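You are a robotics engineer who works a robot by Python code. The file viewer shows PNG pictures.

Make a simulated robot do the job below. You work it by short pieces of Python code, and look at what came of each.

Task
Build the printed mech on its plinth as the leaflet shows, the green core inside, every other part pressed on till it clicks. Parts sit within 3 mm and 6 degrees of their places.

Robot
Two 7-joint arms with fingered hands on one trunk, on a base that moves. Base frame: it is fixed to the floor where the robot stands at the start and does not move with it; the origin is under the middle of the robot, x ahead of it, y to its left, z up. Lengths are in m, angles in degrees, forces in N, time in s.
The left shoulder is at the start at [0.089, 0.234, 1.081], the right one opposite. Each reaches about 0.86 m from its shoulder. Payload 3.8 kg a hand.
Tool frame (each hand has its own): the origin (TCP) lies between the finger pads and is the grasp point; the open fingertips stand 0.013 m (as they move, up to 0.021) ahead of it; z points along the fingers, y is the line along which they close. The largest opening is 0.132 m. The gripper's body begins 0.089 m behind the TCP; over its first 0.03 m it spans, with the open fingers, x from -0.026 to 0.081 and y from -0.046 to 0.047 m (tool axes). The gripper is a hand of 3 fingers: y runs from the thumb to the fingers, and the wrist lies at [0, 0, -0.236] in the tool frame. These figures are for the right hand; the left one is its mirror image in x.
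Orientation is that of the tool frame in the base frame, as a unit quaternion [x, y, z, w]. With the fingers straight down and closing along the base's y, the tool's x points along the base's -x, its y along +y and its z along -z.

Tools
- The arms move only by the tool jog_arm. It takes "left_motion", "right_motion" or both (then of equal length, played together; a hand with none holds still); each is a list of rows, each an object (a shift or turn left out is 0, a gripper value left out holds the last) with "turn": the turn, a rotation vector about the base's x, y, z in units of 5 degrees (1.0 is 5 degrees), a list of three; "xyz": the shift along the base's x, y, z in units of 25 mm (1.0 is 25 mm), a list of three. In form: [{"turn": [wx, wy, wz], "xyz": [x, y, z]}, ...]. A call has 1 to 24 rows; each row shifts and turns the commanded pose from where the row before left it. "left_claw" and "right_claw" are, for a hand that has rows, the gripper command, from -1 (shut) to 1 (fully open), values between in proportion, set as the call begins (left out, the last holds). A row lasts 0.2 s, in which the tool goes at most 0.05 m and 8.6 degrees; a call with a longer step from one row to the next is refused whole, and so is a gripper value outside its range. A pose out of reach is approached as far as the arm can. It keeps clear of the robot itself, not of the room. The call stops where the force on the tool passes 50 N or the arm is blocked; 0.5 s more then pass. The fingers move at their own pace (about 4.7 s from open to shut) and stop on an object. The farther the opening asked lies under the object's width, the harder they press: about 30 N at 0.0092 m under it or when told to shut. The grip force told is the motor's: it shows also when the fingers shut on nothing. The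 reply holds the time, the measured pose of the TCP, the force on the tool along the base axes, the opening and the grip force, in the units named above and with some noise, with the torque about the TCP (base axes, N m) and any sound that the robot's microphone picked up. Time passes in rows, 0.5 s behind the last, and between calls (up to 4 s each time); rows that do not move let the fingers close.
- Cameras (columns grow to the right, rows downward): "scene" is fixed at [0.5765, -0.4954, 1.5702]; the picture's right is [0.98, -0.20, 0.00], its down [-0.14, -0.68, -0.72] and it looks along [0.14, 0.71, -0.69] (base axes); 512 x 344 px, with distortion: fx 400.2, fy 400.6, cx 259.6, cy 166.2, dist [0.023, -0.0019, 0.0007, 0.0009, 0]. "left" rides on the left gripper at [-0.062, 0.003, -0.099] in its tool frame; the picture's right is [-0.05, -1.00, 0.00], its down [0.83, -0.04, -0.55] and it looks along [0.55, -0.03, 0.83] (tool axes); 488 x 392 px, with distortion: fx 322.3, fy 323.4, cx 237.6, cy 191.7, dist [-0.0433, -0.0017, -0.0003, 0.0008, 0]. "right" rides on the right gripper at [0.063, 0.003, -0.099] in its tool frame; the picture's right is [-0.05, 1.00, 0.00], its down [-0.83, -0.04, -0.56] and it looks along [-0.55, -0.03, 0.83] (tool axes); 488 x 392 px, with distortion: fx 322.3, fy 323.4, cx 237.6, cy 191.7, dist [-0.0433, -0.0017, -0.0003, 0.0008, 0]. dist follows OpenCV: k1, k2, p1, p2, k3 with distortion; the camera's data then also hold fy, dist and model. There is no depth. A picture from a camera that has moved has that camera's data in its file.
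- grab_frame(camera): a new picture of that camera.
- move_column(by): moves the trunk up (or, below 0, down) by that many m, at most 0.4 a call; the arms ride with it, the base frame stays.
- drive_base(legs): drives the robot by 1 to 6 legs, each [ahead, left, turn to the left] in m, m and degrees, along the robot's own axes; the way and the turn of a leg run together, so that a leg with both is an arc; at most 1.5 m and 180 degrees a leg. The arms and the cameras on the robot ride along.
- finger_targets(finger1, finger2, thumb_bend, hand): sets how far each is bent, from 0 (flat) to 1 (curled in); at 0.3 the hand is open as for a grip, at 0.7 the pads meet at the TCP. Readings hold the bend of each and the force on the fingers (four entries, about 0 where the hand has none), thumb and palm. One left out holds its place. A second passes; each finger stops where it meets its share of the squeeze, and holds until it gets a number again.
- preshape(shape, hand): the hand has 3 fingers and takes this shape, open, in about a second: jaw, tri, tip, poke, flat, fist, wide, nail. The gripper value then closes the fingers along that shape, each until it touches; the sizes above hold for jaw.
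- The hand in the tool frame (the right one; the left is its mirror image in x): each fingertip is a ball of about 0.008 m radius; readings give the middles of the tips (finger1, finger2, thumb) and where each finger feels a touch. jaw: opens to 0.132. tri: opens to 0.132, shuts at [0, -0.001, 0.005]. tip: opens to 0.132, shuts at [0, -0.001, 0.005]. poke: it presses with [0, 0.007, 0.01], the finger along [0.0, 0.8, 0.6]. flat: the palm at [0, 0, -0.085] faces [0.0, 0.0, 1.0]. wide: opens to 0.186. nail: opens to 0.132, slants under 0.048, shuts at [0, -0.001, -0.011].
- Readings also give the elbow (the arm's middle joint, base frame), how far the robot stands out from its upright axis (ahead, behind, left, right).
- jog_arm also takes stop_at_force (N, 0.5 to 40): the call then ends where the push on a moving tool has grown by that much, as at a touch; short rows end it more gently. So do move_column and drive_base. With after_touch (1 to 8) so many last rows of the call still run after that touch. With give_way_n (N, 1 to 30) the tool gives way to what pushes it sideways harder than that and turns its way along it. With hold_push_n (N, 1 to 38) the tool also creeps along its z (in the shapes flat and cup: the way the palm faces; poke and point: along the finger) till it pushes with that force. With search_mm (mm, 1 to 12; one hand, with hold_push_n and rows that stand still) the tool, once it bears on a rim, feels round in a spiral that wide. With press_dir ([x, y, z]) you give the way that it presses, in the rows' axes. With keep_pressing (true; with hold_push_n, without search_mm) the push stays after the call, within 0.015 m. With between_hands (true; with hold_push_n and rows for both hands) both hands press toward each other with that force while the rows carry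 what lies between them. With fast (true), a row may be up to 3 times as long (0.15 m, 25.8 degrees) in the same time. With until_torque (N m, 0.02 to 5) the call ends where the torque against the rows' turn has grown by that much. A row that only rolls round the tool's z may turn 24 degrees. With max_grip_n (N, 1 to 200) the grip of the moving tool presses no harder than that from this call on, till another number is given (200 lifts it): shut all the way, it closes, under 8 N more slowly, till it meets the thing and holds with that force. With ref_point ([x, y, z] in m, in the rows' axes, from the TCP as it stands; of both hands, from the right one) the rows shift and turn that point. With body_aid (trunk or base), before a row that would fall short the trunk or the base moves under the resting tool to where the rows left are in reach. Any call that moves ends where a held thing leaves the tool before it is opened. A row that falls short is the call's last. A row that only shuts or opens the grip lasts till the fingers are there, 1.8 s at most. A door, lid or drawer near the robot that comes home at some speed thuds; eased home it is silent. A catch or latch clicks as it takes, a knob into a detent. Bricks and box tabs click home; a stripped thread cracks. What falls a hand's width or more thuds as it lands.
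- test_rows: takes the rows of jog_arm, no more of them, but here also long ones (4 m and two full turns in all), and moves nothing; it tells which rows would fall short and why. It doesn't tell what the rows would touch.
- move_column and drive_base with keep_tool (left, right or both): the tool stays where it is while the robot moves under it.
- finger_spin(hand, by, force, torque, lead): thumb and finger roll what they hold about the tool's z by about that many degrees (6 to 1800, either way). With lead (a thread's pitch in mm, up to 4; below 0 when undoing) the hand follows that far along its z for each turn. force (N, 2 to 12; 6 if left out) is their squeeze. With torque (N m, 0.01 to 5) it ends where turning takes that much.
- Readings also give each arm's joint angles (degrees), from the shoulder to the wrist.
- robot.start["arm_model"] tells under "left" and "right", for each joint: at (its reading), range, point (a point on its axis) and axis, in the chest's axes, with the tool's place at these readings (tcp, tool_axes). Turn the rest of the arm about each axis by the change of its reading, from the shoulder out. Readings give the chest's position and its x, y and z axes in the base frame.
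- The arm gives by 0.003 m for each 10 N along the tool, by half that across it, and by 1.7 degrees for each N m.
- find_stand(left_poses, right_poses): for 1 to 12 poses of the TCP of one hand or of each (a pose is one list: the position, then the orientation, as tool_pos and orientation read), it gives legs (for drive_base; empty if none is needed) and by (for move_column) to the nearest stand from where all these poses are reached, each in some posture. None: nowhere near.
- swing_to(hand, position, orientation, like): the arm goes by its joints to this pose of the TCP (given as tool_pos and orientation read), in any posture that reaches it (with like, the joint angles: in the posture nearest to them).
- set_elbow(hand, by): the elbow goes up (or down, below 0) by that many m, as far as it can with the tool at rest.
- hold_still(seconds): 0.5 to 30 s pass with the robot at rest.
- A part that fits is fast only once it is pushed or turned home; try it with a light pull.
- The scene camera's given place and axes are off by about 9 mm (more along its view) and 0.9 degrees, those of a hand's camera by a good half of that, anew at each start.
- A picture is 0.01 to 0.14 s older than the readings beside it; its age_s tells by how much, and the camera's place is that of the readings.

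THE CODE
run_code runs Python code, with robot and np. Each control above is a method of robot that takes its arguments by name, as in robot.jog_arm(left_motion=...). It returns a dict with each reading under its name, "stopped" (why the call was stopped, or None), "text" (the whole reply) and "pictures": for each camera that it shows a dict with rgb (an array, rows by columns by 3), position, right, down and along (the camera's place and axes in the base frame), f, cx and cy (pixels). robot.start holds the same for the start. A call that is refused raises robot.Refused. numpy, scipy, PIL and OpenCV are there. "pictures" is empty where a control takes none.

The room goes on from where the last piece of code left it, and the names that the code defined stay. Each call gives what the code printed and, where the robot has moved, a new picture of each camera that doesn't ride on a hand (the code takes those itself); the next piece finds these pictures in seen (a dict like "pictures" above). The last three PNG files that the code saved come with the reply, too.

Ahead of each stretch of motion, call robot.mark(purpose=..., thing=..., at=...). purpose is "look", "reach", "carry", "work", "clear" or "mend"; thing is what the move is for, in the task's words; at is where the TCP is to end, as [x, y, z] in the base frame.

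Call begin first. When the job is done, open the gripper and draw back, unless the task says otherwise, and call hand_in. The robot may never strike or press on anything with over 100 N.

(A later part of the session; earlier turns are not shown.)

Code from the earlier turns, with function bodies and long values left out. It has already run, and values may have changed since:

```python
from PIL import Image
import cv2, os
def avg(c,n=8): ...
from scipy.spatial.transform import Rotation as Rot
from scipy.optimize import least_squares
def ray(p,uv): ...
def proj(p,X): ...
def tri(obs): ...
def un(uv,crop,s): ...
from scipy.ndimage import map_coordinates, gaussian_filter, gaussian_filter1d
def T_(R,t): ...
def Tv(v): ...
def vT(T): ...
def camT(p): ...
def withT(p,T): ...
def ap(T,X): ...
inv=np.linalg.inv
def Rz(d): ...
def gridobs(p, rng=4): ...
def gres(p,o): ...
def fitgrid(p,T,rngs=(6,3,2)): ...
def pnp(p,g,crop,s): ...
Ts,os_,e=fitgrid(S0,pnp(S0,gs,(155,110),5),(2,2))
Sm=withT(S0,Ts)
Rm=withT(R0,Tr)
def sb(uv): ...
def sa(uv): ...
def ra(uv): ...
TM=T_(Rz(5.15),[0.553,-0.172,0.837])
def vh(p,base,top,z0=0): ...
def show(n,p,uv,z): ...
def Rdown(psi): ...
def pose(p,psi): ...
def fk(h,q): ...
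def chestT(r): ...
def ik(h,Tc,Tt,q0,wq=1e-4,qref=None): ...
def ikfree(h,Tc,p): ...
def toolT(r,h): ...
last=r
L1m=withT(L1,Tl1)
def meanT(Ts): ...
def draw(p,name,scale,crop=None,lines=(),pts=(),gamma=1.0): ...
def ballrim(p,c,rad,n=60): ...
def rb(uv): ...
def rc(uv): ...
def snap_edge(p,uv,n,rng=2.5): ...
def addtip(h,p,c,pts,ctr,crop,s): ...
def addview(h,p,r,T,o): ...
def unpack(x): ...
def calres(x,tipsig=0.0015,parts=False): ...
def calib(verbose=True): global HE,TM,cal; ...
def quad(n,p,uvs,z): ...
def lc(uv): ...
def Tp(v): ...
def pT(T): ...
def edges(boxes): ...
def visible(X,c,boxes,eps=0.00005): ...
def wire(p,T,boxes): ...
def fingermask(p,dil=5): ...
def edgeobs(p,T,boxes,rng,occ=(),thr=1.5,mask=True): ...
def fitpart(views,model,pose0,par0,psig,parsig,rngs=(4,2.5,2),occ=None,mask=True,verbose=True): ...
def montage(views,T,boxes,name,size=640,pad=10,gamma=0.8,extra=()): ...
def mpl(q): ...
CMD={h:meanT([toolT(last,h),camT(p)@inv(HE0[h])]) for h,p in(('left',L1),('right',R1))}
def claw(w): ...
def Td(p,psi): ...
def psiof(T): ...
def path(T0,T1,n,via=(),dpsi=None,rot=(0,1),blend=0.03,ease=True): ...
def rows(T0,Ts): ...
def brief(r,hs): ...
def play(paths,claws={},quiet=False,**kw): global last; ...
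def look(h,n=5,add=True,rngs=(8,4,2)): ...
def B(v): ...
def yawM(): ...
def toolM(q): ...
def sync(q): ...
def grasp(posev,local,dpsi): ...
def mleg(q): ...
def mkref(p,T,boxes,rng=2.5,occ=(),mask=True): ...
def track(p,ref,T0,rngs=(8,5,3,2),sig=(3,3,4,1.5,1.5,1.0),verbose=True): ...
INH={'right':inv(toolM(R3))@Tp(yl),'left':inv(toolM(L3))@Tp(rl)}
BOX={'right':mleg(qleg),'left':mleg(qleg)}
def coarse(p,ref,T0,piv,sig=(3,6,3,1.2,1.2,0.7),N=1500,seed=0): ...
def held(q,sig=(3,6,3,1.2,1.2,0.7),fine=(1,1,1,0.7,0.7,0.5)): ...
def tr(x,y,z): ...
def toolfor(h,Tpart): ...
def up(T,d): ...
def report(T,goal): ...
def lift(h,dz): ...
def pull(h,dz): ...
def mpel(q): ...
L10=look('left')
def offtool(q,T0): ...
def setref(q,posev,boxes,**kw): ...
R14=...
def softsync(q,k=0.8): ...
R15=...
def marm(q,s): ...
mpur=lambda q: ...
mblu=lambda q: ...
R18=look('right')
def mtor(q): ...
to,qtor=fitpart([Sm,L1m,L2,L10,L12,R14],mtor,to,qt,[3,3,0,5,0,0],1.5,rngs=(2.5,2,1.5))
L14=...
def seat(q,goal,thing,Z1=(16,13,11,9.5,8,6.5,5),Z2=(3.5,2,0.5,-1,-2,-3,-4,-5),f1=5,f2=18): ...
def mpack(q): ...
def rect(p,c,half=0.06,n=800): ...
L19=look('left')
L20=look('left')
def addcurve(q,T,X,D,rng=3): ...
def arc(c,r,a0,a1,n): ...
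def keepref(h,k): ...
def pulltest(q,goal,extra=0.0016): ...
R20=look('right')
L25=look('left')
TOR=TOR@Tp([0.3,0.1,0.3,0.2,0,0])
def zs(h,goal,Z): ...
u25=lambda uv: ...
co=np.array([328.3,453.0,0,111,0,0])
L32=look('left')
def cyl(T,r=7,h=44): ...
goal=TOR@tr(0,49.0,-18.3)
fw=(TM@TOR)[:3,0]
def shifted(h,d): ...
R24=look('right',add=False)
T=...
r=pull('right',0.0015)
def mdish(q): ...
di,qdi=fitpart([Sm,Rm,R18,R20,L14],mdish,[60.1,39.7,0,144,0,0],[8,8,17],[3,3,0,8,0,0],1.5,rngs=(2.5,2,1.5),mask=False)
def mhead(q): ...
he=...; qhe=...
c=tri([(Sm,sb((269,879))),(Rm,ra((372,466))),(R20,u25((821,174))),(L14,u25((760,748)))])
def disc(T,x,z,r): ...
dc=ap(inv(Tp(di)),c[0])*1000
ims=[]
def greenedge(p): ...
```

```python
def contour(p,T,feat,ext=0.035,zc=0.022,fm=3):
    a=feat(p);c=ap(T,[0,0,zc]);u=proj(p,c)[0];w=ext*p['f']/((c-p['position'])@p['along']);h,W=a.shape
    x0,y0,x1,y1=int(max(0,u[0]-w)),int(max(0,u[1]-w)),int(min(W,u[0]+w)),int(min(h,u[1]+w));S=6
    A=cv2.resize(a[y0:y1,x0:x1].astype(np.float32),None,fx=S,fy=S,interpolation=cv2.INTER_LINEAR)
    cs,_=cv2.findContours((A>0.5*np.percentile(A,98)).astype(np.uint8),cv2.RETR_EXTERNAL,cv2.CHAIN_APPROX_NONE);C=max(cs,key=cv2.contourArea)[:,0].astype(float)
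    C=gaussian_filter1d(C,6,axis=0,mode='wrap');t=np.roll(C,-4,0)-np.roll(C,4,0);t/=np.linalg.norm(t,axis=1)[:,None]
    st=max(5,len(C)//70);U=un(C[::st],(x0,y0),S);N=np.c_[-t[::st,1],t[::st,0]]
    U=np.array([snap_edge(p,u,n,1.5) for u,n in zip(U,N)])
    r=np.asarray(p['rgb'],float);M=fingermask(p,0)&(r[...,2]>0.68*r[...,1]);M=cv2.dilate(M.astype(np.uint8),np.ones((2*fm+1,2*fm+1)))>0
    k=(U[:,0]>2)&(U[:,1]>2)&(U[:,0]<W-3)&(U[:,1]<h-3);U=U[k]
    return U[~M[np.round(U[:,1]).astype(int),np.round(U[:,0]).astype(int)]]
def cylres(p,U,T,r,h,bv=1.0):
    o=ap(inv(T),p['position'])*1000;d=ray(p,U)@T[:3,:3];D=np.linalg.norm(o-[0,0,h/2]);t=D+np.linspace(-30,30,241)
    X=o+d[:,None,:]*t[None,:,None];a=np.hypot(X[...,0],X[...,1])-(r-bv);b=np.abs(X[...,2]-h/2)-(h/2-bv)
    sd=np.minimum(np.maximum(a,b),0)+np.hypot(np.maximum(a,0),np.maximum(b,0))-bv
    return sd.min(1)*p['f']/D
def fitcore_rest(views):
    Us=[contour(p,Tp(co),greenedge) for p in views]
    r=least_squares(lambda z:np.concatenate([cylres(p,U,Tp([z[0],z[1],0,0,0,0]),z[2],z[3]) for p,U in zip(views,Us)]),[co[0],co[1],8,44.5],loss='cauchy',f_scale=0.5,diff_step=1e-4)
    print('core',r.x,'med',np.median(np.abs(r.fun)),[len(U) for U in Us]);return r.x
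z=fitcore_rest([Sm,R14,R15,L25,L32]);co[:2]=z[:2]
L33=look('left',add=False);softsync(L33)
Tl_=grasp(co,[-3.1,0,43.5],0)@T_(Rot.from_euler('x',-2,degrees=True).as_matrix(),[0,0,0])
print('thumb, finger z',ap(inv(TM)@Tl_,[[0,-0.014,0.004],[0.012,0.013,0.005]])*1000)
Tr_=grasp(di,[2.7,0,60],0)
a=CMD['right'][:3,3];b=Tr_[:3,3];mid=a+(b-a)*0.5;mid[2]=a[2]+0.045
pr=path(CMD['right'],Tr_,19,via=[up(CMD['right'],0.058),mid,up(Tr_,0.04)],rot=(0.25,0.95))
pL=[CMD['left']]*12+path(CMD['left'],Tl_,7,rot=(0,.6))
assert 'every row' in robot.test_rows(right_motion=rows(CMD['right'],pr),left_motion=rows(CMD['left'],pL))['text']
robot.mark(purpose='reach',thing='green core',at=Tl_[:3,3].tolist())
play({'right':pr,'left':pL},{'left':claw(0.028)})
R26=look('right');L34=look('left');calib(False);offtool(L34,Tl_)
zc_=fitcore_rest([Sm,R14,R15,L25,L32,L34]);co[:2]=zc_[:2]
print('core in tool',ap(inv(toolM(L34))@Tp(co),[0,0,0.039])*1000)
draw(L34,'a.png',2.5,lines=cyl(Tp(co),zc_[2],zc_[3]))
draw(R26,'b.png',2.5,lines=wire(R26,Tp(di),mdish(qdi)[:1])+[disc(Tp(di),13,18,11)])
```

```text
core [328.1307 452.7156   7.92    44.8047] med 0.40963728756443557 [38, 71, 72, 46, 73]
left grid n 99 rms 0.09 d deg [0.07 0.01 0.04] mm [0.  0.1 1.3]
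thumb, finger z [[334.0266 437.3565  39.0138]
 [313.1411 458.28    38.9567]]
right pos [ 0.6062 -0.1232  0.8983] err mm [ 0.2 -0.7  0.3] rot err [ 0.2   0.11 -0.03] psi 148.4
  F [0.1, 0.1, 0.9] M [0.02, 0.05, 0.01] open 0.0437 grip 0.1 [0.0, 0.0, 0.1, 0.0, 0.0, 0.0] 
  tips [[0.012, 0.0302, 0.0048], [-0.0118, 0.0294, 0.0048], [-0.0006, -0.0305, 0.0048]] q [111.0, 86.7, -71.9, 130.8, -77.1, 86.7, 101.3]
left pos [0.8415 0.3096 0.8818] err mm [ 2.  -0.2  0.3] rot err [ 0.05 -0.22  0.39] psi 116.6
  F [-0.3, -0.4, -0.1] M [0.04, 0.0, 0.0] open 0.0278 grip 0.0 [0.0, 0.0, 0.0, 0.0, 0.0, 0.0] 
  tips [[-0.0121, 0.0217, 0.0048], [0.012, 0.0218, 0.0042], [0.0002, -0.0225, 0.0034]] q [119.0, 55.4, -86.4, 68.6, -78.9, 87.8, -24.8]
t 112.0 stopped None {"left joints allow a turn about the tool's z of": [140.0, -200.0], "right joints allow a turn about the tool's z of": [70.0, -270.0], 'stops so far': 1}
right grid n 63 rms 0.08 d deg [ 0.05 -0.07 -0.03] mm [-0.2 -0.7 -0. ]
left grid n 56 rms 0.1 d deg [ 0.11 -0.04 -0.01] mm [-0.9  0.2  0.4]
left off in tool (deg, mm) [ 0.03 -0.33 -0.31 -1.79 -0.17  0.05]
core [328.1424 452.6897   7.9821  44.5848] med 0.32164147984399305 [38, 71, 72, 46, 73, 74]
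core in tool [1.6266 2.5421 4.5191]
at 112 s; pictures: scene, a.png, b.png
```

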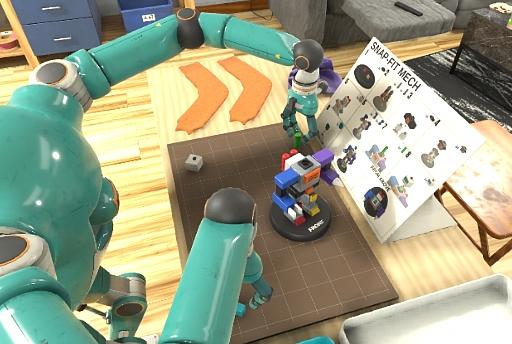

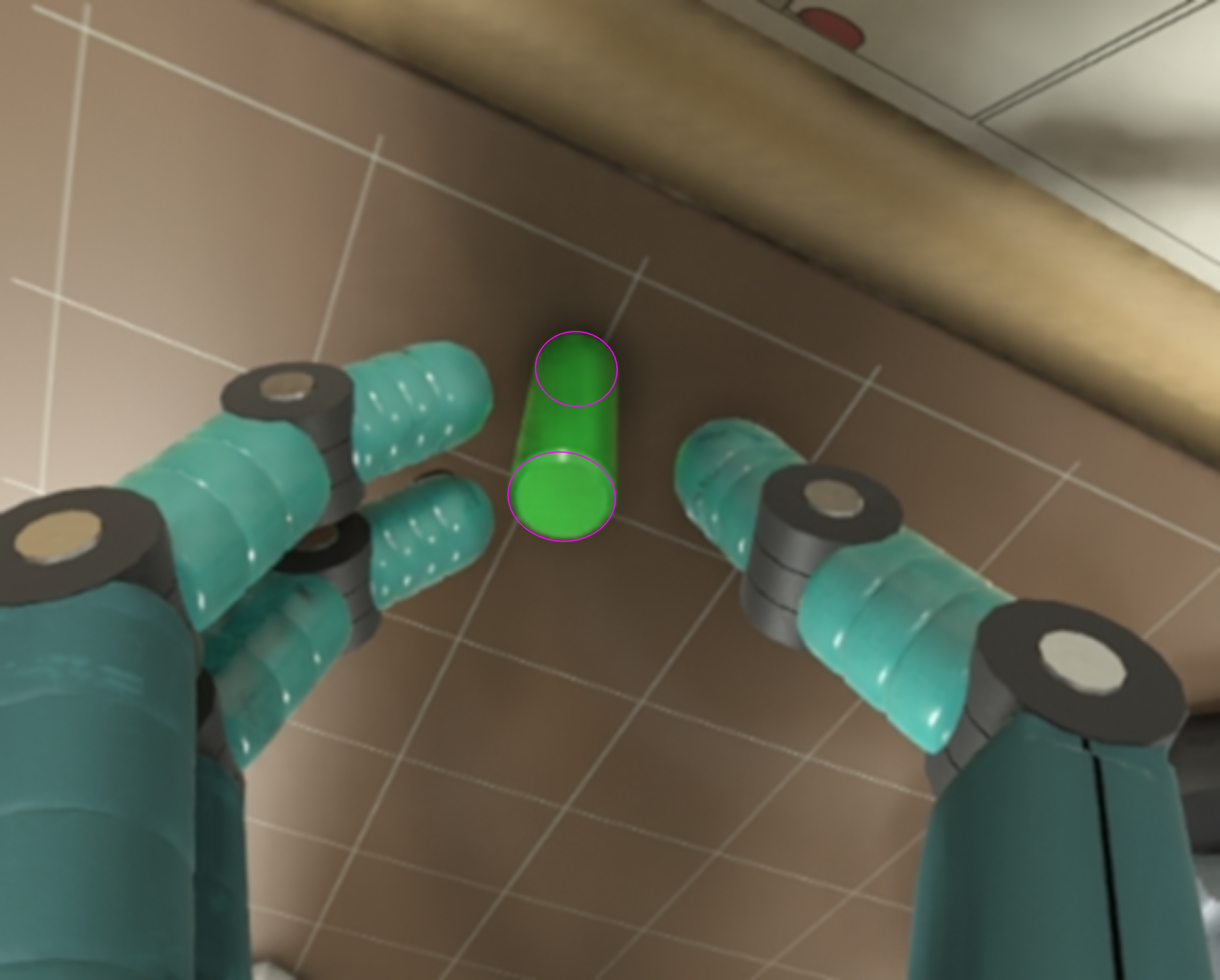

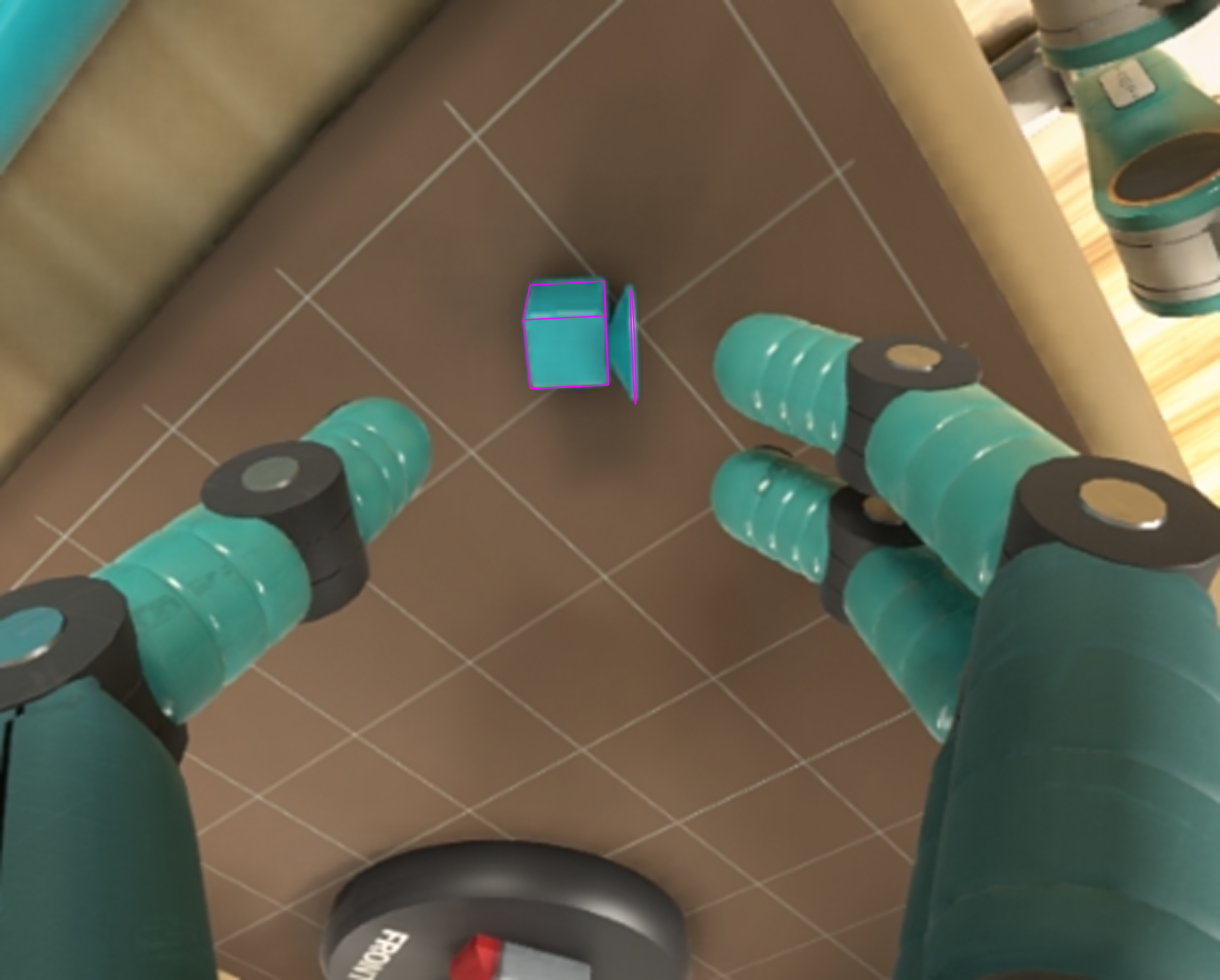

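```python
T1=shifted('left',CMD['left'][:3,0]*0.0012)
play({'left':[T1,T1,T1,T1,T1,T1,T1,T1]},{'left':-1},max_grip_n=6)
def heldcore(q,others=(),zsig=0.5):
    views=[q,*others];T0=toolM(q)@INH['left'];Us=[contour(p,T0,greenedge,fm=3 if p is q else 1) for p in views];Pv=tr(0,0,39)
    mk=lambda z:T0@Pv@Tp([z[0],z[1],z[2],0,z[3],z[4]])@inv(Pv)
    z=np.zeros(5)
    for fs in(3,1,0.4):
        r=least_squares(lambda y:np.concatenate([cylres(p,U,mk(y-10),zc_[2],zc_[3]) for p,U in zip(views,Us)]+[(y-10)/[3,3,zsig,8,8]]),z+10,loss='cauchy',f_scale=fs,diff_step=1e-3);z=r.x-10
    T=mk(z);INH['left']=inv(toolM(q))@T
    print('core d',np.round(z,2),'med',round(np.median(np.abs(r.fun)),2),[len(U) for U in Us],'in mat',np.round(pT(T),2),'axis at grip in tool',np.round(ap(INH['left'],[0,0,0.039])*1000,1));return T,Us
L35=look('left',add=False);INH['left']=inv(toolM(L35))@Tp(co)
T,Us=heldcore(L35)
draw(L35,'a.png',6,(150,110,330,260),lines=cyl(T,zc_[2],zc_[3]))
```

```text
left pos [0.8417 0.3097 0.881 ] err mm [ 3.2  0.4 -0.5] rot err [ 0.05 -0.22  0.39] psi 116.6
  F [0.2, -0.8, -0.2] M [0.02, -0.01, 0.0] open 0.0063 grip 5.1 [2.1, 2.6, 0.0, 0.0, 4.5, 0.1] 
  tips [[-0.0115, 0.0121, 0.005], [0.013, 0.0116, 0.0053], [-0.0008, -0.012, 0.0036]] q [119.0, 55.5, -86.4, 69.0, -78.9, 87.7, -24.5]
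t 113.9 stopped None {'left_mean force': [-0.22, -0.13, 0.1], 'left_touch': [[-0.0064, 0.0078, 0.0042], [0.007, 0.0081, 0.0049], [-0.0002, -0.0047, 0.0036]], 'right_mean force': [0.17, -0.04, 0.06], "left joints allow a turn about the tool's z of": [140.0, -200.0], 'stops so far': 1}
left grid n 53 rms 0.1 d deg [ 0.05 -0.03  0.02] mm [-0.2  1.3  0.6]
core d [ 0.2  -0.29 -0.    0.54  1.49] med 0.07 [28] in mat [328.36 451.9    0.01 111.01   0.54   1.49] axis at grip in tool [-0.2  2.9  4.4]
at 114 s; pictures: scene, a.png
```

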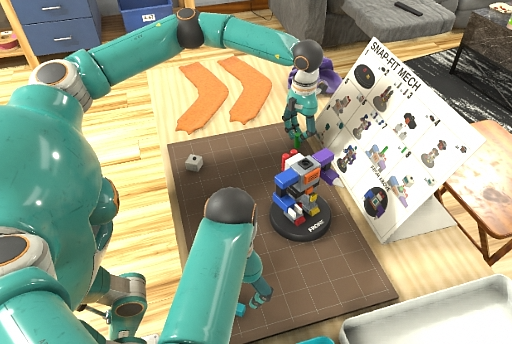

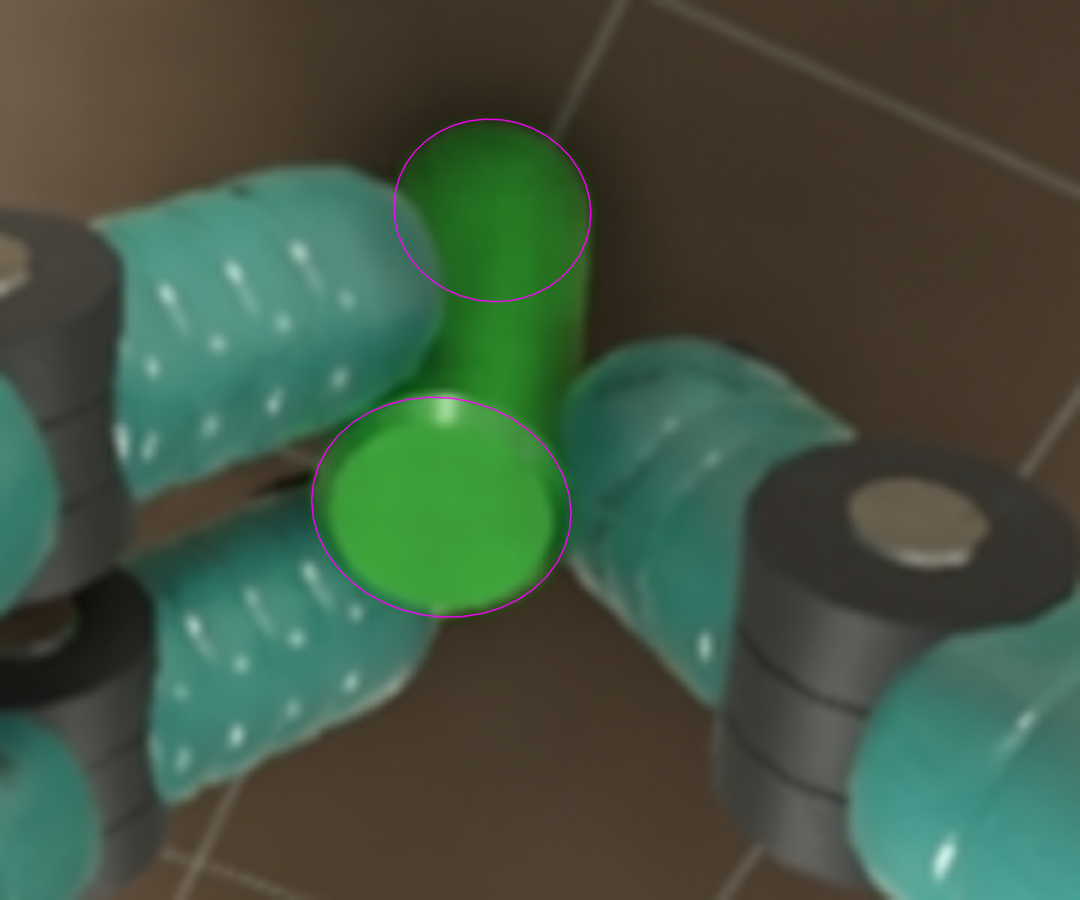

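```python
goal=TOR@Tp([0,0,27.2,180,0,0])
T1=toolfor('left',goal@tr(0,0,39));V=toolfor('left',goal@tr(90,-30,42))[:3,3]
pL=path(CMD['left'],T1,20,via=[up(CMD['left'],0.06),V,up(T1,0.016)],rot=(0.1,0.7))
assert 'every row' in robot.test_rows(left_motion=rows(CMD['left'],pL))['text']
robot.mark(purpose='carry',thing='green core',at=toolfor('left',goal)[:3,3].tolist())
play({'left':pL})
L36=look('left');S4=withT(avg('scene',10),Ts)
T,Us=heldcore(L36);report(T,goal)
to5,_=fitpart([L36],lambda q:[mtor(q)[i] for i in(0,1,8)],pT(TOR),qtor,[1,1,0,2,0,0],0,rngs=(2,1.5),occ=[[(T,[(-8,8,-8,8,0,45)])]]);report(Tp(to5),TOR)
draw(L36,'a.png',5,(120,50,360,260),lines=cyl(T,zc_[2],zc_[3])+wire(L36,TOR,[mtor(qtor)[i] for i in(0,1,8)])+[ap(TOR,arc((0,0,56.2),8.3,0,360,60)[0])],gamma=0.8)
draw(S4,'b.png',14,(280,115,335,180),lines=cyl(T,zc_[2],zc_[3])+[ap(TOR,arc((0,0,56.2),8.3,0,360,60)[0])])
```

```text
left pos [0.785  0.0756 1.0603] err mm [ 1.8  1.7 -1.7] rot err [-0.06 -0.2   0.32] psi 116.6
  F [-1.1, -0.1, -0.2] M [0.05, -0.02, 0.01] open 0.0058 grip 5.5 [2.7, 3.5, 0.0, 0.0, 5.7, 0.1] 
  tips [[-0.0115, 0.0121, 0.005], [0.013, 0.0116, 0.0053], [0.0002, -0.0113, 0.003]] q [141.5, 23.8, -82.6, 42.6, -70.5, 106.6, -12.3]
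t 118.4 stopped None {'left_touch': [[-0.0052, 0.0081, 0.0047], [0.0075, 0.0076, 0.0051], [-0.0002, -0.0052, 0.0042]], "left joints allow a turn about the tool's z of": [160.0, -190.0], 'stops so far': 1}
left grid n 96 rms 0.1 d deg [-0.01  0.03 -0.02] mm [ 0.8  1.  -0.4]
core d [-0.02 -0.1  -0.01 -0.61  0.08] med 0.11 [22] in mat [252.4  223.57 180.27 111.09  -0.71   0.21] axis at grip in tool [-0.3  2.8  4.5]
  part vs goal [-0.47 -1.8  38.57  0.34 -0.71  0.21]
n [95] med 0.49 pose [250.63 222.97 114.5  -68.55   0.     0.  ] par [18.8 26.8 50.7 24.7 19.4 24.4 46.6 10.2 48.  26.3 33.2 38.9  6.1  3.7  8.  41.8 13.8  0.3  6.3 30.9  6.9  4.2 11.8 56.2]
  part vs goal [ 0.41 -0.07  0.    0.7   0.    0.  ]
at 118 s; pictures: scene, a.png, b.png
```

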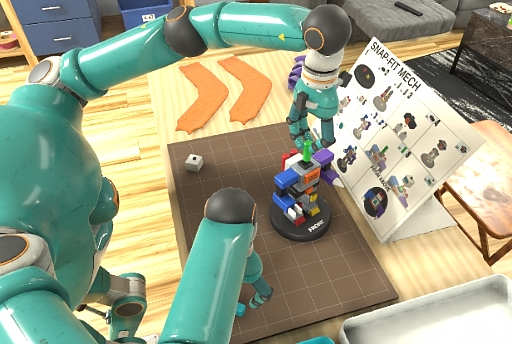

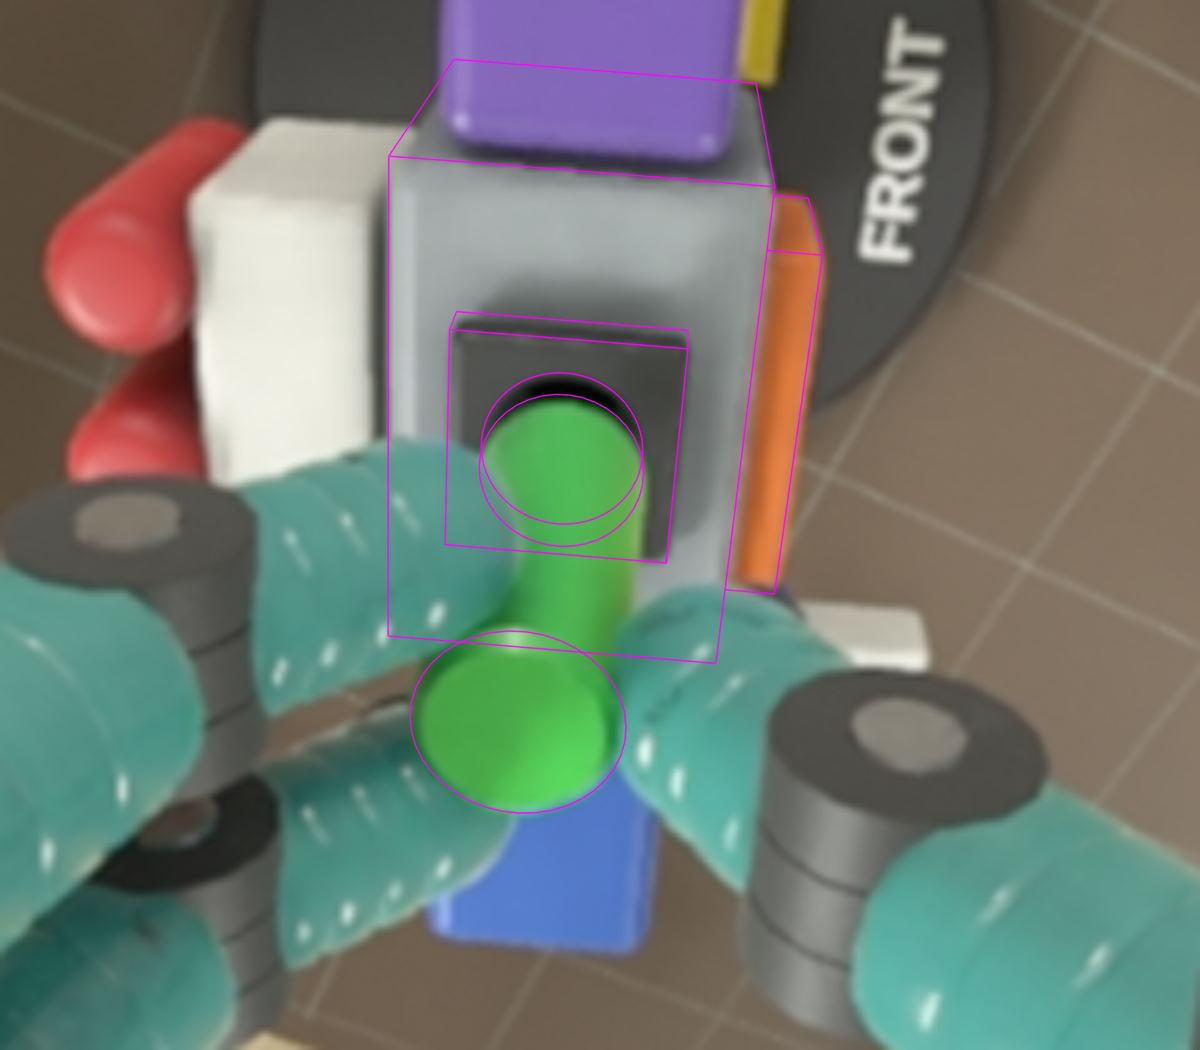

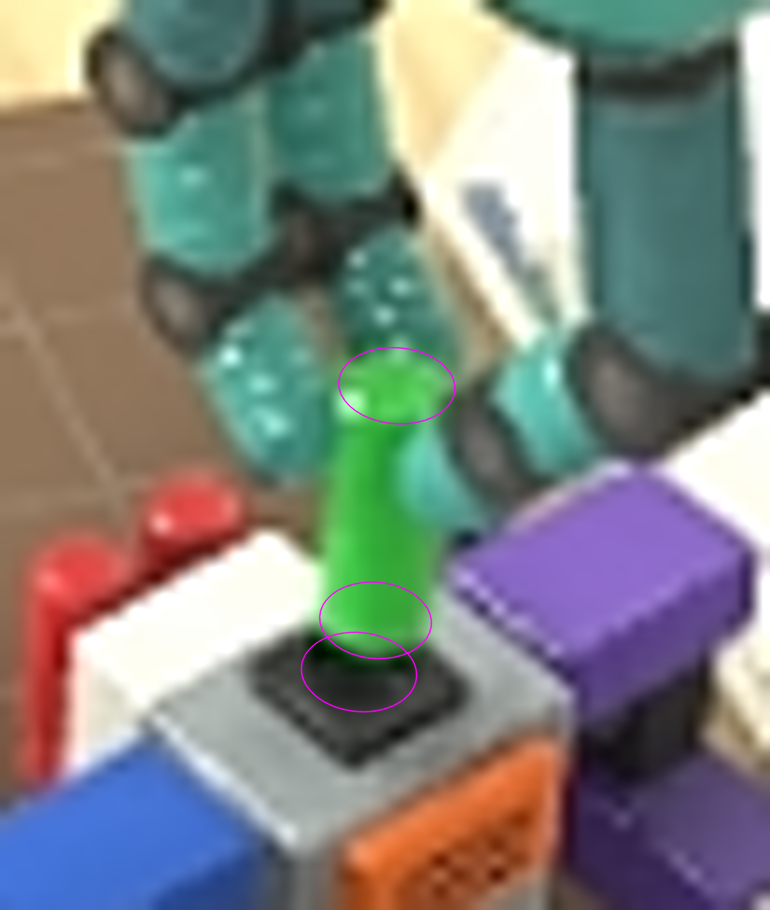

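```python
SIDE=np.zeros(2)
softsync(L36,0.7)
play({'left':zs('left',goal,(36,33,31.5,31))})
L37=look('left');T,Us=heldcore(L37);report(T,goal)
S4=withT(avg('scene',8),Ts)
draw(L37,'a.png',7,(160,80,300,230),lines=cyl(T,zc_[2],zc_[3])+wire(L37,TOR,[mtor(qtor)[8]]),gamma=0.7)
```

```text
left pos [0.784  0.073  1.0532] err mm [ 0.9 -0.9 -0.8] rot err [-0.22 -0.25 -0.13] psi 116.1
  F [0.8, 1.2, -0.3] M [0.01, 0.01, -0.01] open 0.005 grip 3.9 [2.4, 2.8, 0.0, 0.0, 4.5, 0.0] 
  tips [[-0.0128, 0.0116, 0.0052], [0.0119, 0.0113, 0.0061], [-0.0002, -0.0119, 0.005]] q [140.6, 24.4, -82.3, 44.2, -70.2, 105.9, -12.0]
t 119.4 stopped None {'left_touch': [[-0.0058, 0.0086, 0.0049], [0.0076, 0.0067, 0.0049], [0.0, -0.0051, 0.0046]], "left joints allow a turn about the tool's z of": [160.0, -190.0], 'stops so far': 1}
left grid n 90 rms 0.09 d deg [-0.07  0.02 -0.01] mm [-0.4 -0.  -0.6]
core d [-0.    2.39 -0.   -5.39 -2.37] med 0.07 [26] in mat [251.35 225.12 172.76 110.7   -5.43  -2.05] axis at grip in tool [2.1 2.9 4.4]
  part vs goal [ 1.35 -1.36 31.06 -0.05 -5.43 -2.05]
at 119 s; pictures: scene, a.png
```

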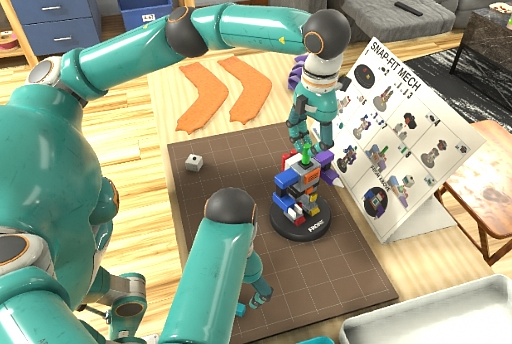

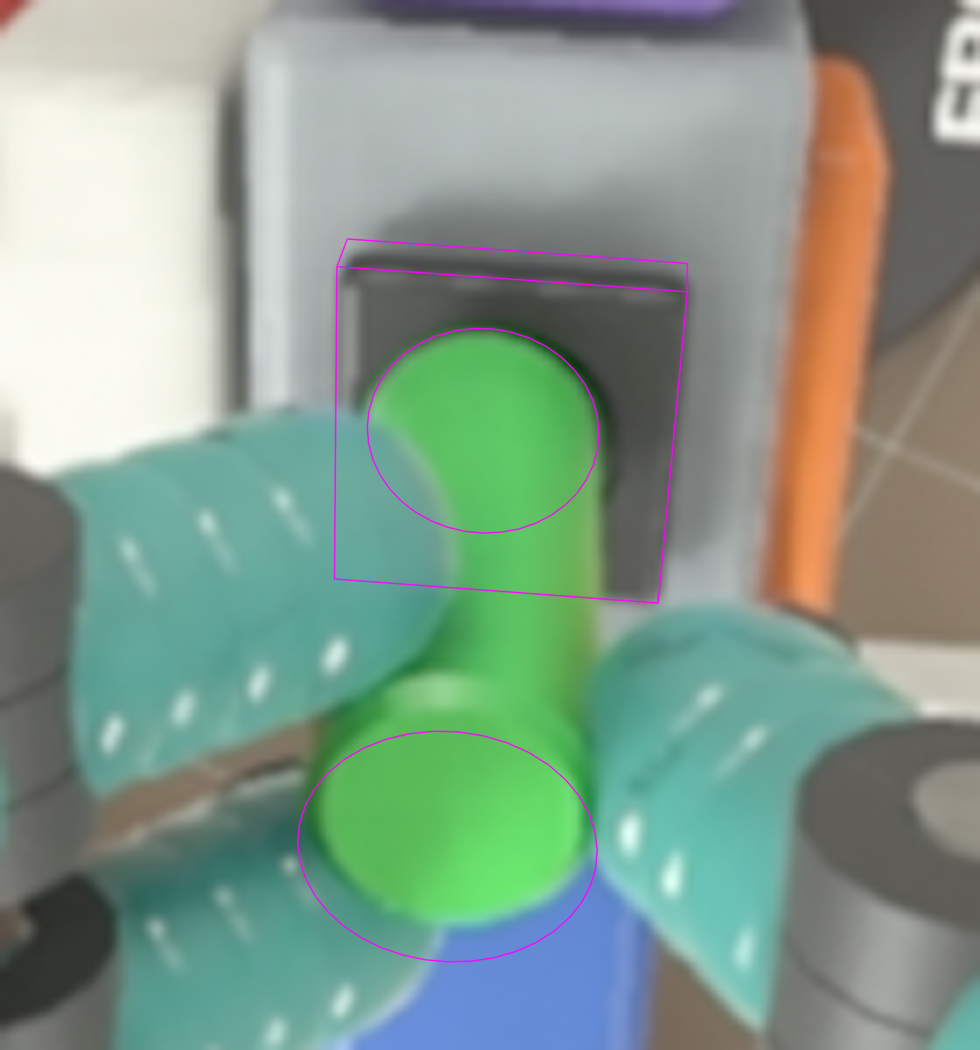

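```python
def heldcore(q,others=(),zsig=0.5):
    Tt=toolM(q);Pv=tr(0,0,39);T0=Tt@INH['left']@Pv;T0[:3,3]=ap(Tt,[-0.0002,0.0029,0.0044]);T0[:3,:3]=Rz(110.7);T0=T0@inv(Pv)
    views=[q,*others];Us=[contour(p,T0,greenedge,fm=3 if p is q else 1) for p in views]
    c=proj(q,ap(T0,[0,0,0.044]))[0];W=proj(q,ap(T0,arc((0,0,44),7.7,20,160,12)[0]));N=W-c;N/=np.linalg.norm(N,axis=1)[:,None]
    Us[0]=np.r_[Us[0],[snap_edge(q,u,n,2.5) for u,n in zip(W,N)]]
    mk=lambda z:T0@Pv@Tp([z[0],z[1],z[2],0,z[3],z[4]])@inv(Pv)
    z=np.zeros(5)
    for fs in(3,1,0.4):
        r=least_squares(lambda y:np.concatenate([cylres(p,U,mk(y-10),zc_[2],zc_[3]) for p,U in zip(views,Us)]+[(y-10)/[1,0.4,zsig,8,8]]),z+10,loss='cauchy',f_scale=fs,diff_step=1e-3);z=r.x-10
    T=mk(z);INH['left']=inv(Tt)@T
    print('core d',np.round(z,2),'med',round(np.median(np.abs(r.fun)),2),[len(U) for U in Us]);report(T,goal);return T,Us
heldcore(L35);heldcore(L36);heldcore(L37,[S4]);T,Us=heldcore(L37)
draw(L37,'a.png',7,(160,80,300,230),lines=cyl(T,zc_[2],zc_[3])+[ap(TOR,arc((0,0,56.2),8.2,0,360,60)[0])],gamma=0.7)
draw(S4,'b.png',14,(280,115,335,180),lines=cyl(T,zc_[2],zc_[3]))
```

```text
core d [-0.14 -0.04 -0.07  0.66  1.29] med 0.1 [40]
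  part vs goal [ 186.16 -153.71 -141.72   -0.04    0.66    1.29]
core d [-0.04  0.03  0.02 -0.94  0.22] med 0.16 [34]
  part vs goal [-0.47 -1.84 38.65 -0.05 -0.94  0.22]
core d [-0.3  -0.02  0.01 -1.59 -2.5 ] med 0.19 [38, 46]
  part vs goal [ 1.4  -1.09 30.98 -0.01 -1.59 -2.5 ]
core d [-0.27  0.01 -0.03 -1.6  -2.43] med 0.17 [38]
  part vs goal [ 1.39 -1.06 30.94 -0.01 -1.6  -2.43]
at 119 s; pictures: a.png, b.png
```

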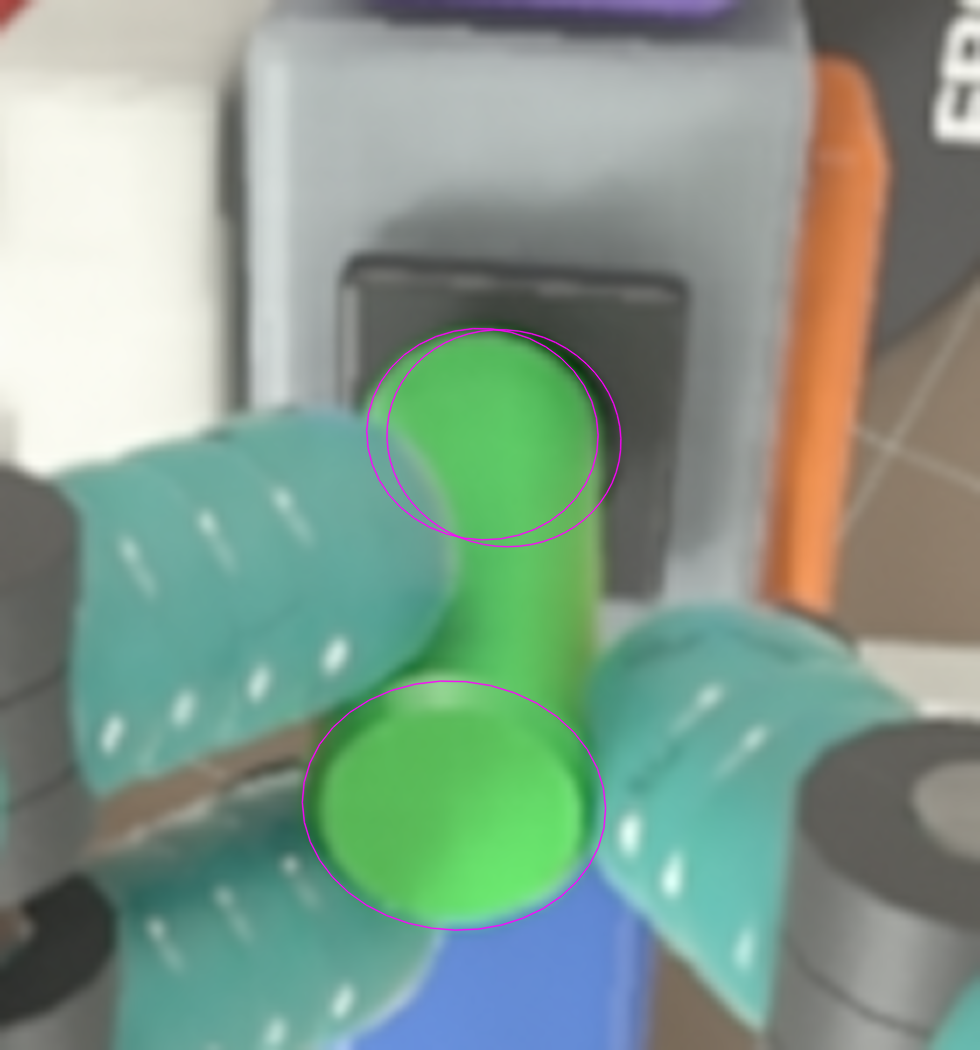

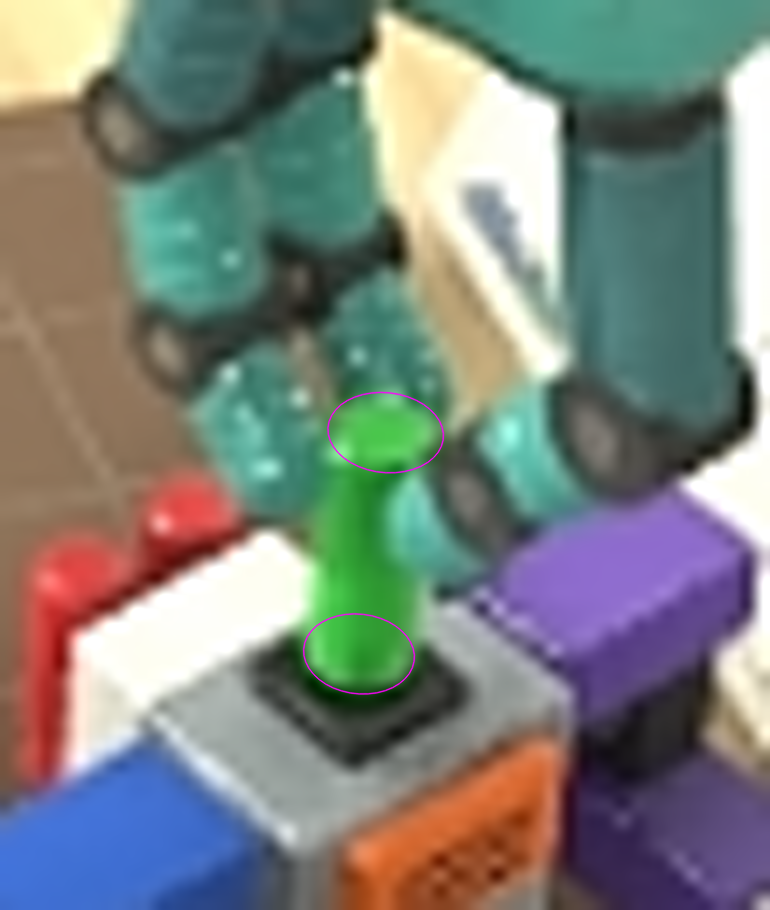

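```python
softsync(L37,0.7)
play({'left':path(CMD['left'],toolfor('left',goal@tr(0,0,30.3)),4)})
L38=look('left',add=False);T,Us=heldcore(L38)
draw(L38,'a.png',7,(160,80,300,230),lines=cyl(T,zc_[2],zc_[3])+[ap(TOR,arc((0,0,56.2),8.2,0,360,60)[0])],gamma=0.7)
```

```text
left pos [0.7843 0.0745 1.0534] err mm [ 1.2  0.2 -0. ] rot err [ 0.33  0.11 -0.09] psi 116.0
  F [0.2, -0.1, -0.2] M [-0.03, -0.01, -0.01] open 0.0051 grip 3.7 [2.5, 2.8, 0.1, 0.0, 4.5, 0.1] 
  tips [[-0.0128, 0.0116, 0.0052], [0.0119, 0.0113, 0.0061], [-0.0002, -0.0119, 0.005]] q [139.8, 26.3, -81.1, 46.2, -69.2, 104.5, -11.4]
t 120.5 stopped None {'left_touch': [[-0.0065, 0.0076, 0.0052], [0.0062, 0.0074, 0.0042], [0.0007, -0.0048, 0.0053]], "left joints allow a turn about the tool's z of": [160.0, -190.0], 'stops so far': 1}
left grid n 88 rms 0.1 d deg [-0.04  0.1   0.03] mm [-0.3 -0.2 -0.4]
core d [-0.3   0.04 -0.   -0.02  0.33] med 0.18 [36]
  part vs goal [-0.14 -0.2  30.55 -0.05 -0.02  0.33]
at 121 s; pictures: scene, a.png
```

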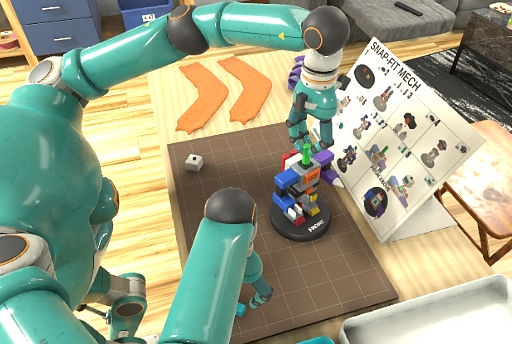

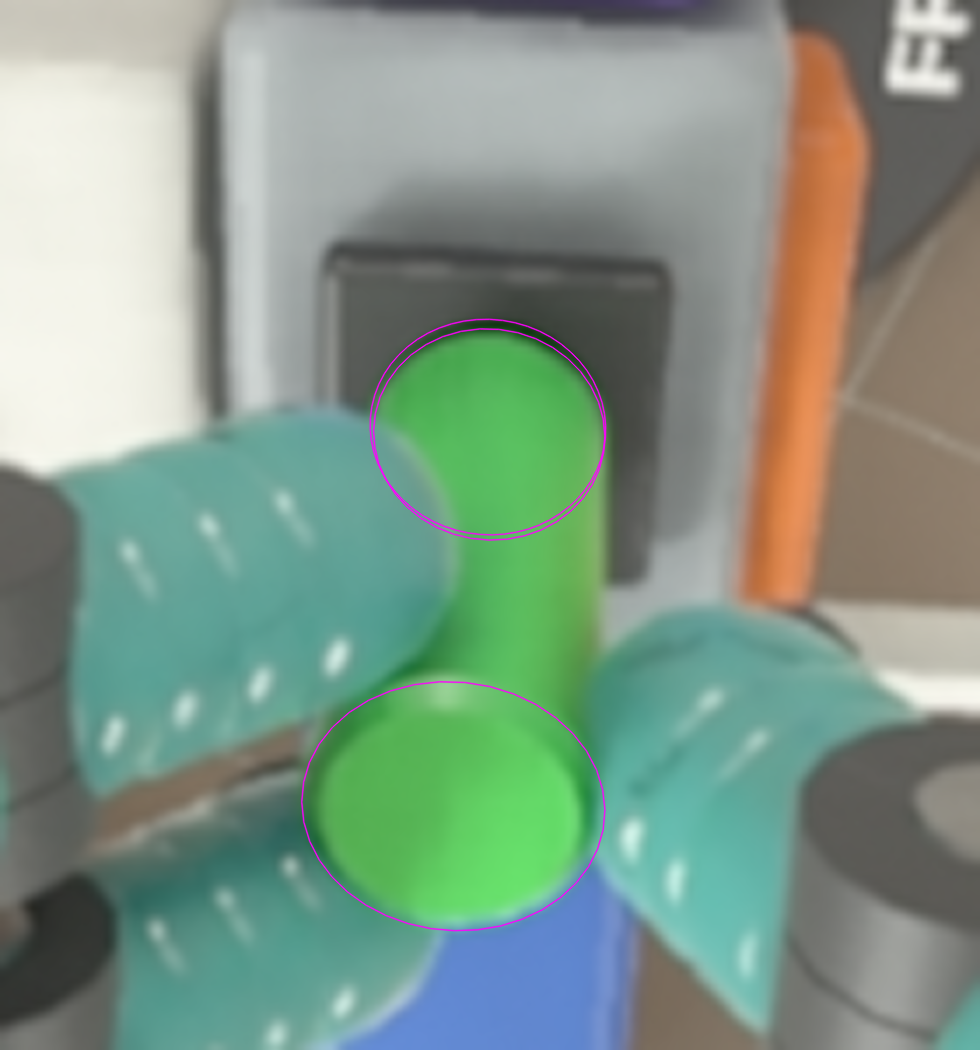

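```python
r=play({'left':[lift('left',-z/1000) for z in (1,2,3,4,5)]},stop_at_force=2.5)
L39=look('left',add=False);T,Us=heldcore(L39)
if not r['stopped'] and r['left_wrist_force'][2]<1.5 and pT(inv(goal)@T)[2]<27:
    r=play({'left':[lift('left',-z/1000) for z in (2,5,8,11,14,17,20,22,23.5,24.8)]},stop_at_force=3)
    L39=look('left',add=False);print('rigid',np.round(pT(inv(goal)@toolM(L39)@INH['left']),2));T=toolM(L39)@INH['left']
draw(L39,'a.png',7,(160,80,300,230),lines=cyl(T,zc_[2],zc_[3])+[ap(TOR,arc((0,0,56.2),8.2,0,360,60)[0])],gamma=0.7)
```

```text
left pos [0.7842 0.0735 1.0482] err mm [ 1.1 -0.8 -0.2] rot err [0.44 0.13 0.13] psi 116.2
  F [0.4, -0.2, -0.4] M [-0.01, 0.04, 0.02] open 0.0051 grip 4.5 [2.5, 2.7, 0.0, 0.0, 4.4, 0.0] 
  tips [[-0.0128, 0.0116, 0.0052], [0.0119, 0.0113, 0.0061], [-0.0002, -0.0119, 0.005]] q [139.4, 26.5, -81.2, 47.0, -69.4, 104.0, -11.0]
t 121.9 stopped None {'left_touch': [[-0.0071, 0.0077, 0.0042], [0.0071, 0.0067, 0.0049], [-0.0002, -0.005, 0.0049]], "left joints allow a turn about the tool's z of": [160.0, -190.0], 'stops so far': 1}
left grid n 89 rms 0.1 d deg [-0.01 -0.01  0.1 ] mm [-0.4  0.2 -0.4]
core d [-0.41  0.01 -0.02  1.26  0.09] med 0.2 [35]
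  part vs goal [-0.33  0.91 26.26 -0.05  1.26  0.09]
left pos [0.7836 0.0745 1.0237] err mm [0.5 0.2 0.1] rot err [0.44 0.13 0.13] psi 116.2
  F [-0.4, -0.6, 1.0] M [0.01, -0.01, 0.02] open 0.0054 grip 5.0 [2.2, 4.6, 0.0, 0.0, 5.2, 0.0] 
  tips [[-0.012, 0.012, 0.0052], [0.0115, 0.0107, 0.0041], [-0.0002, -0.0119, 0.005]] q [137.0, 27.9, -81.5, 51.6, -70.0, 101.2, -8.9]
t 124.4 stopped None {'left_touch': [[-0.0063, 0.0077, 0.0042], [0.0072, 0.0079, 0.007], [-0.0008, -0.0053, 0.0057]], "left joints allow a turn about the tool's z of": [160.0, -190.0], 'stops so far': 1}
left grid n 81 rms 0.1 d deg [ 0.01 -0.01  0.1 ] mm [-0.2  0.5 -0.4]
rigid [ 0.14  0.63  0.75 -0.06  1.26  0.07]
at 124 s; pictures: scene, a.png
```

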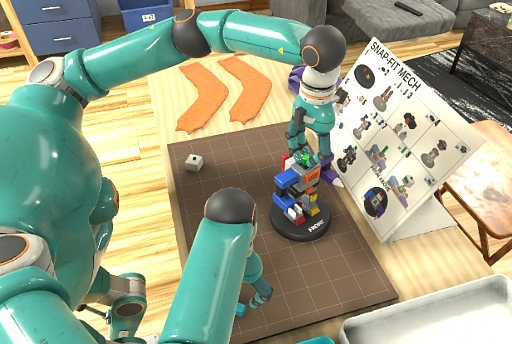

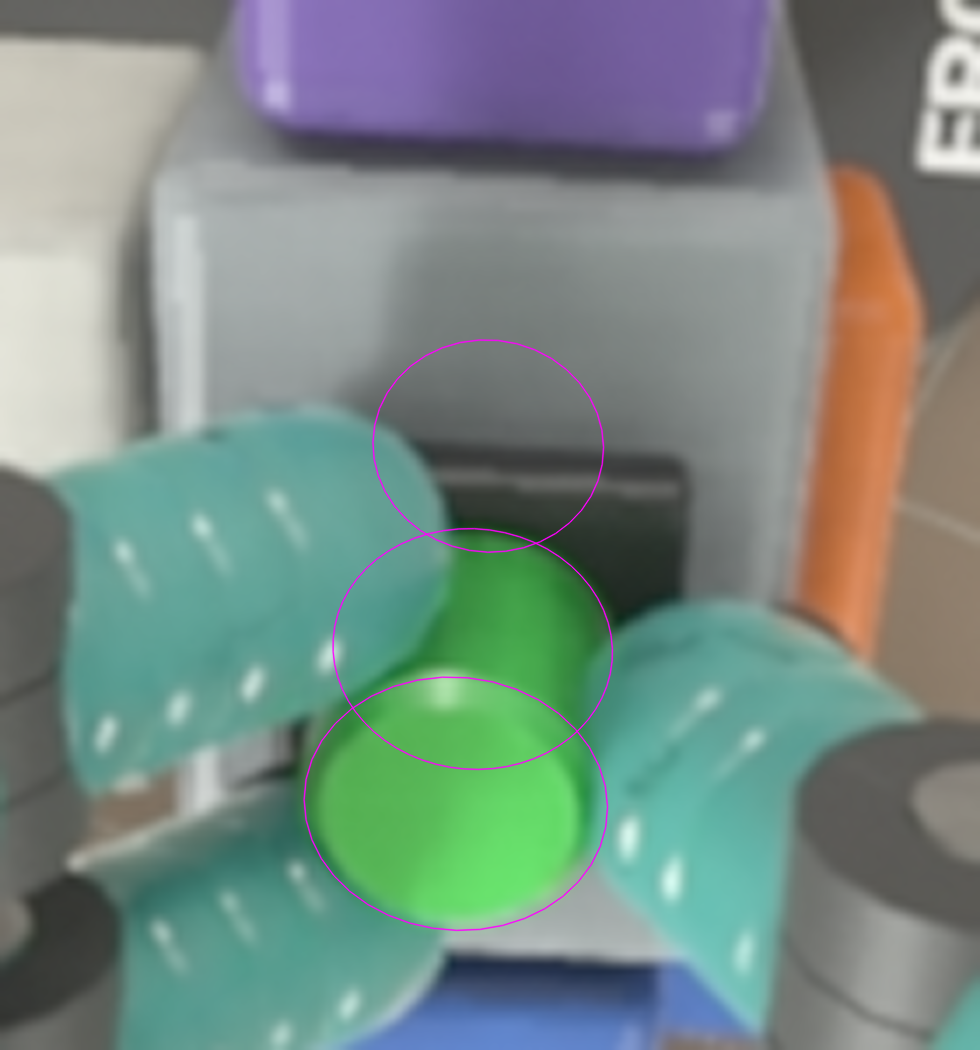

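```python
robot.mark(purpose='clear',thing='green core',at=up(CMD['left'],0.04).tolist())
play({'left':[CMD['left']]},{'left':claw(0.028)},quiet=True,max_grip_n=200)
L40=look('left');print(last['left_opening'])
draw(L40,'c.png',6,(150,90,320,240),lines=cyl(goal,zc_[2],zc_[3])[1:]+[ap(TOR,arc((0,0,56.2),8.2,0,360,60)[0])],gamma=0.7)
CORE=goal
assert last['left_opening']>0.02
Tl_=grasp(he,[0,0,66],-90)
a=CMD['left'][:3,3];b=Tl_[:3,3];mid=a+(b-a)*0.35;mid[2]=a[2]+0.03
pL=path(CMD['left'],Tl_,18,via=[up(CMD['left'],0.04),mid,up(Tl_,0.04)],rot=(0.22,0.95))
tt=robot.test_rows(left_motion=rows(CMD['left'],pL+path(Tl_,grasp(he,[0,0,21],-90),5)))['text'];print(tt)
assert 'every row' in tt
robot.mark(purpose='reach',thing='head',at=grasp(he,[0,0,21],-90)[:3,3].tolist())
play({'left':pL},{'left':claw(0.052)})
L41=look('left');S5=withT(avg('scene',10),Ts)
he,qhe=fitpart([Sm,L1m,L10,L19,L20,L25,R14,L41],mhead,he,[16.8,16.8,27.5,3,35,-3],[3,3,0,8,0,0],1,rngs=(2.5,2,1.5))
draw(L41,'a.png',2.5,lines=wire(L41,Tp(he),mhead(qhe)))
draw(S5,'b.png',9,(260,135,350,245),lines=cyl(CORE,zc_[2],zc_[3])[1:])
```

```text
left grid n 80 rms 0.09 d deg [ 0.01 -0.04  0.1 ] mm [-0.   0.5 -0.3]
0.0294
every row is in reach
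left fingertips at the last pose, as now bent (base frame): [[0.577, 0.305, 0.854], [0.556, 0.317, 0.854], [0.545, 0.271, 0.855]]
left pos [0.5555 0.2912 0.9047] err mm [-0.2 -0.5  0.7] rot err [ 0.11 -0.03 -0.08] psi 61.3
  F [0.9, -0.4, -0.3] M [0.0, -0.02, 0.01] open 0.0518 grip 0.1 [0.0, 0.1, 0.0, 0.0, 0.0, 0.1] 
  tips [[-0.0124, 0.0343, 0.0054], [0.0126, 0.0335, 0.0047], [0.001, -0.0353, 0.0037]] q [118.6, 83.0, -75.7, 140.4, -74.6, 84.5, -34.8]
t 129.6 stopped None {"left joints allow a turn about the tool's z of": [140.0, -210.0], 'stops so far': 1}
left grid n 23 rms 0.08 d deg [-0.21 -0.02  0.02] mm [ 0.6 -1.1  0.5]
n [17, 44, 103, 89, 96, 62, 51, 93] med 0.33 pose [ 44.49 457.35   0.   145.56   0.     0.  ] par [16.7 16.9 25.9  3.3 33.4 -3.3]
at 130 s; pictures: scene, c.png, a.png, b.png
```

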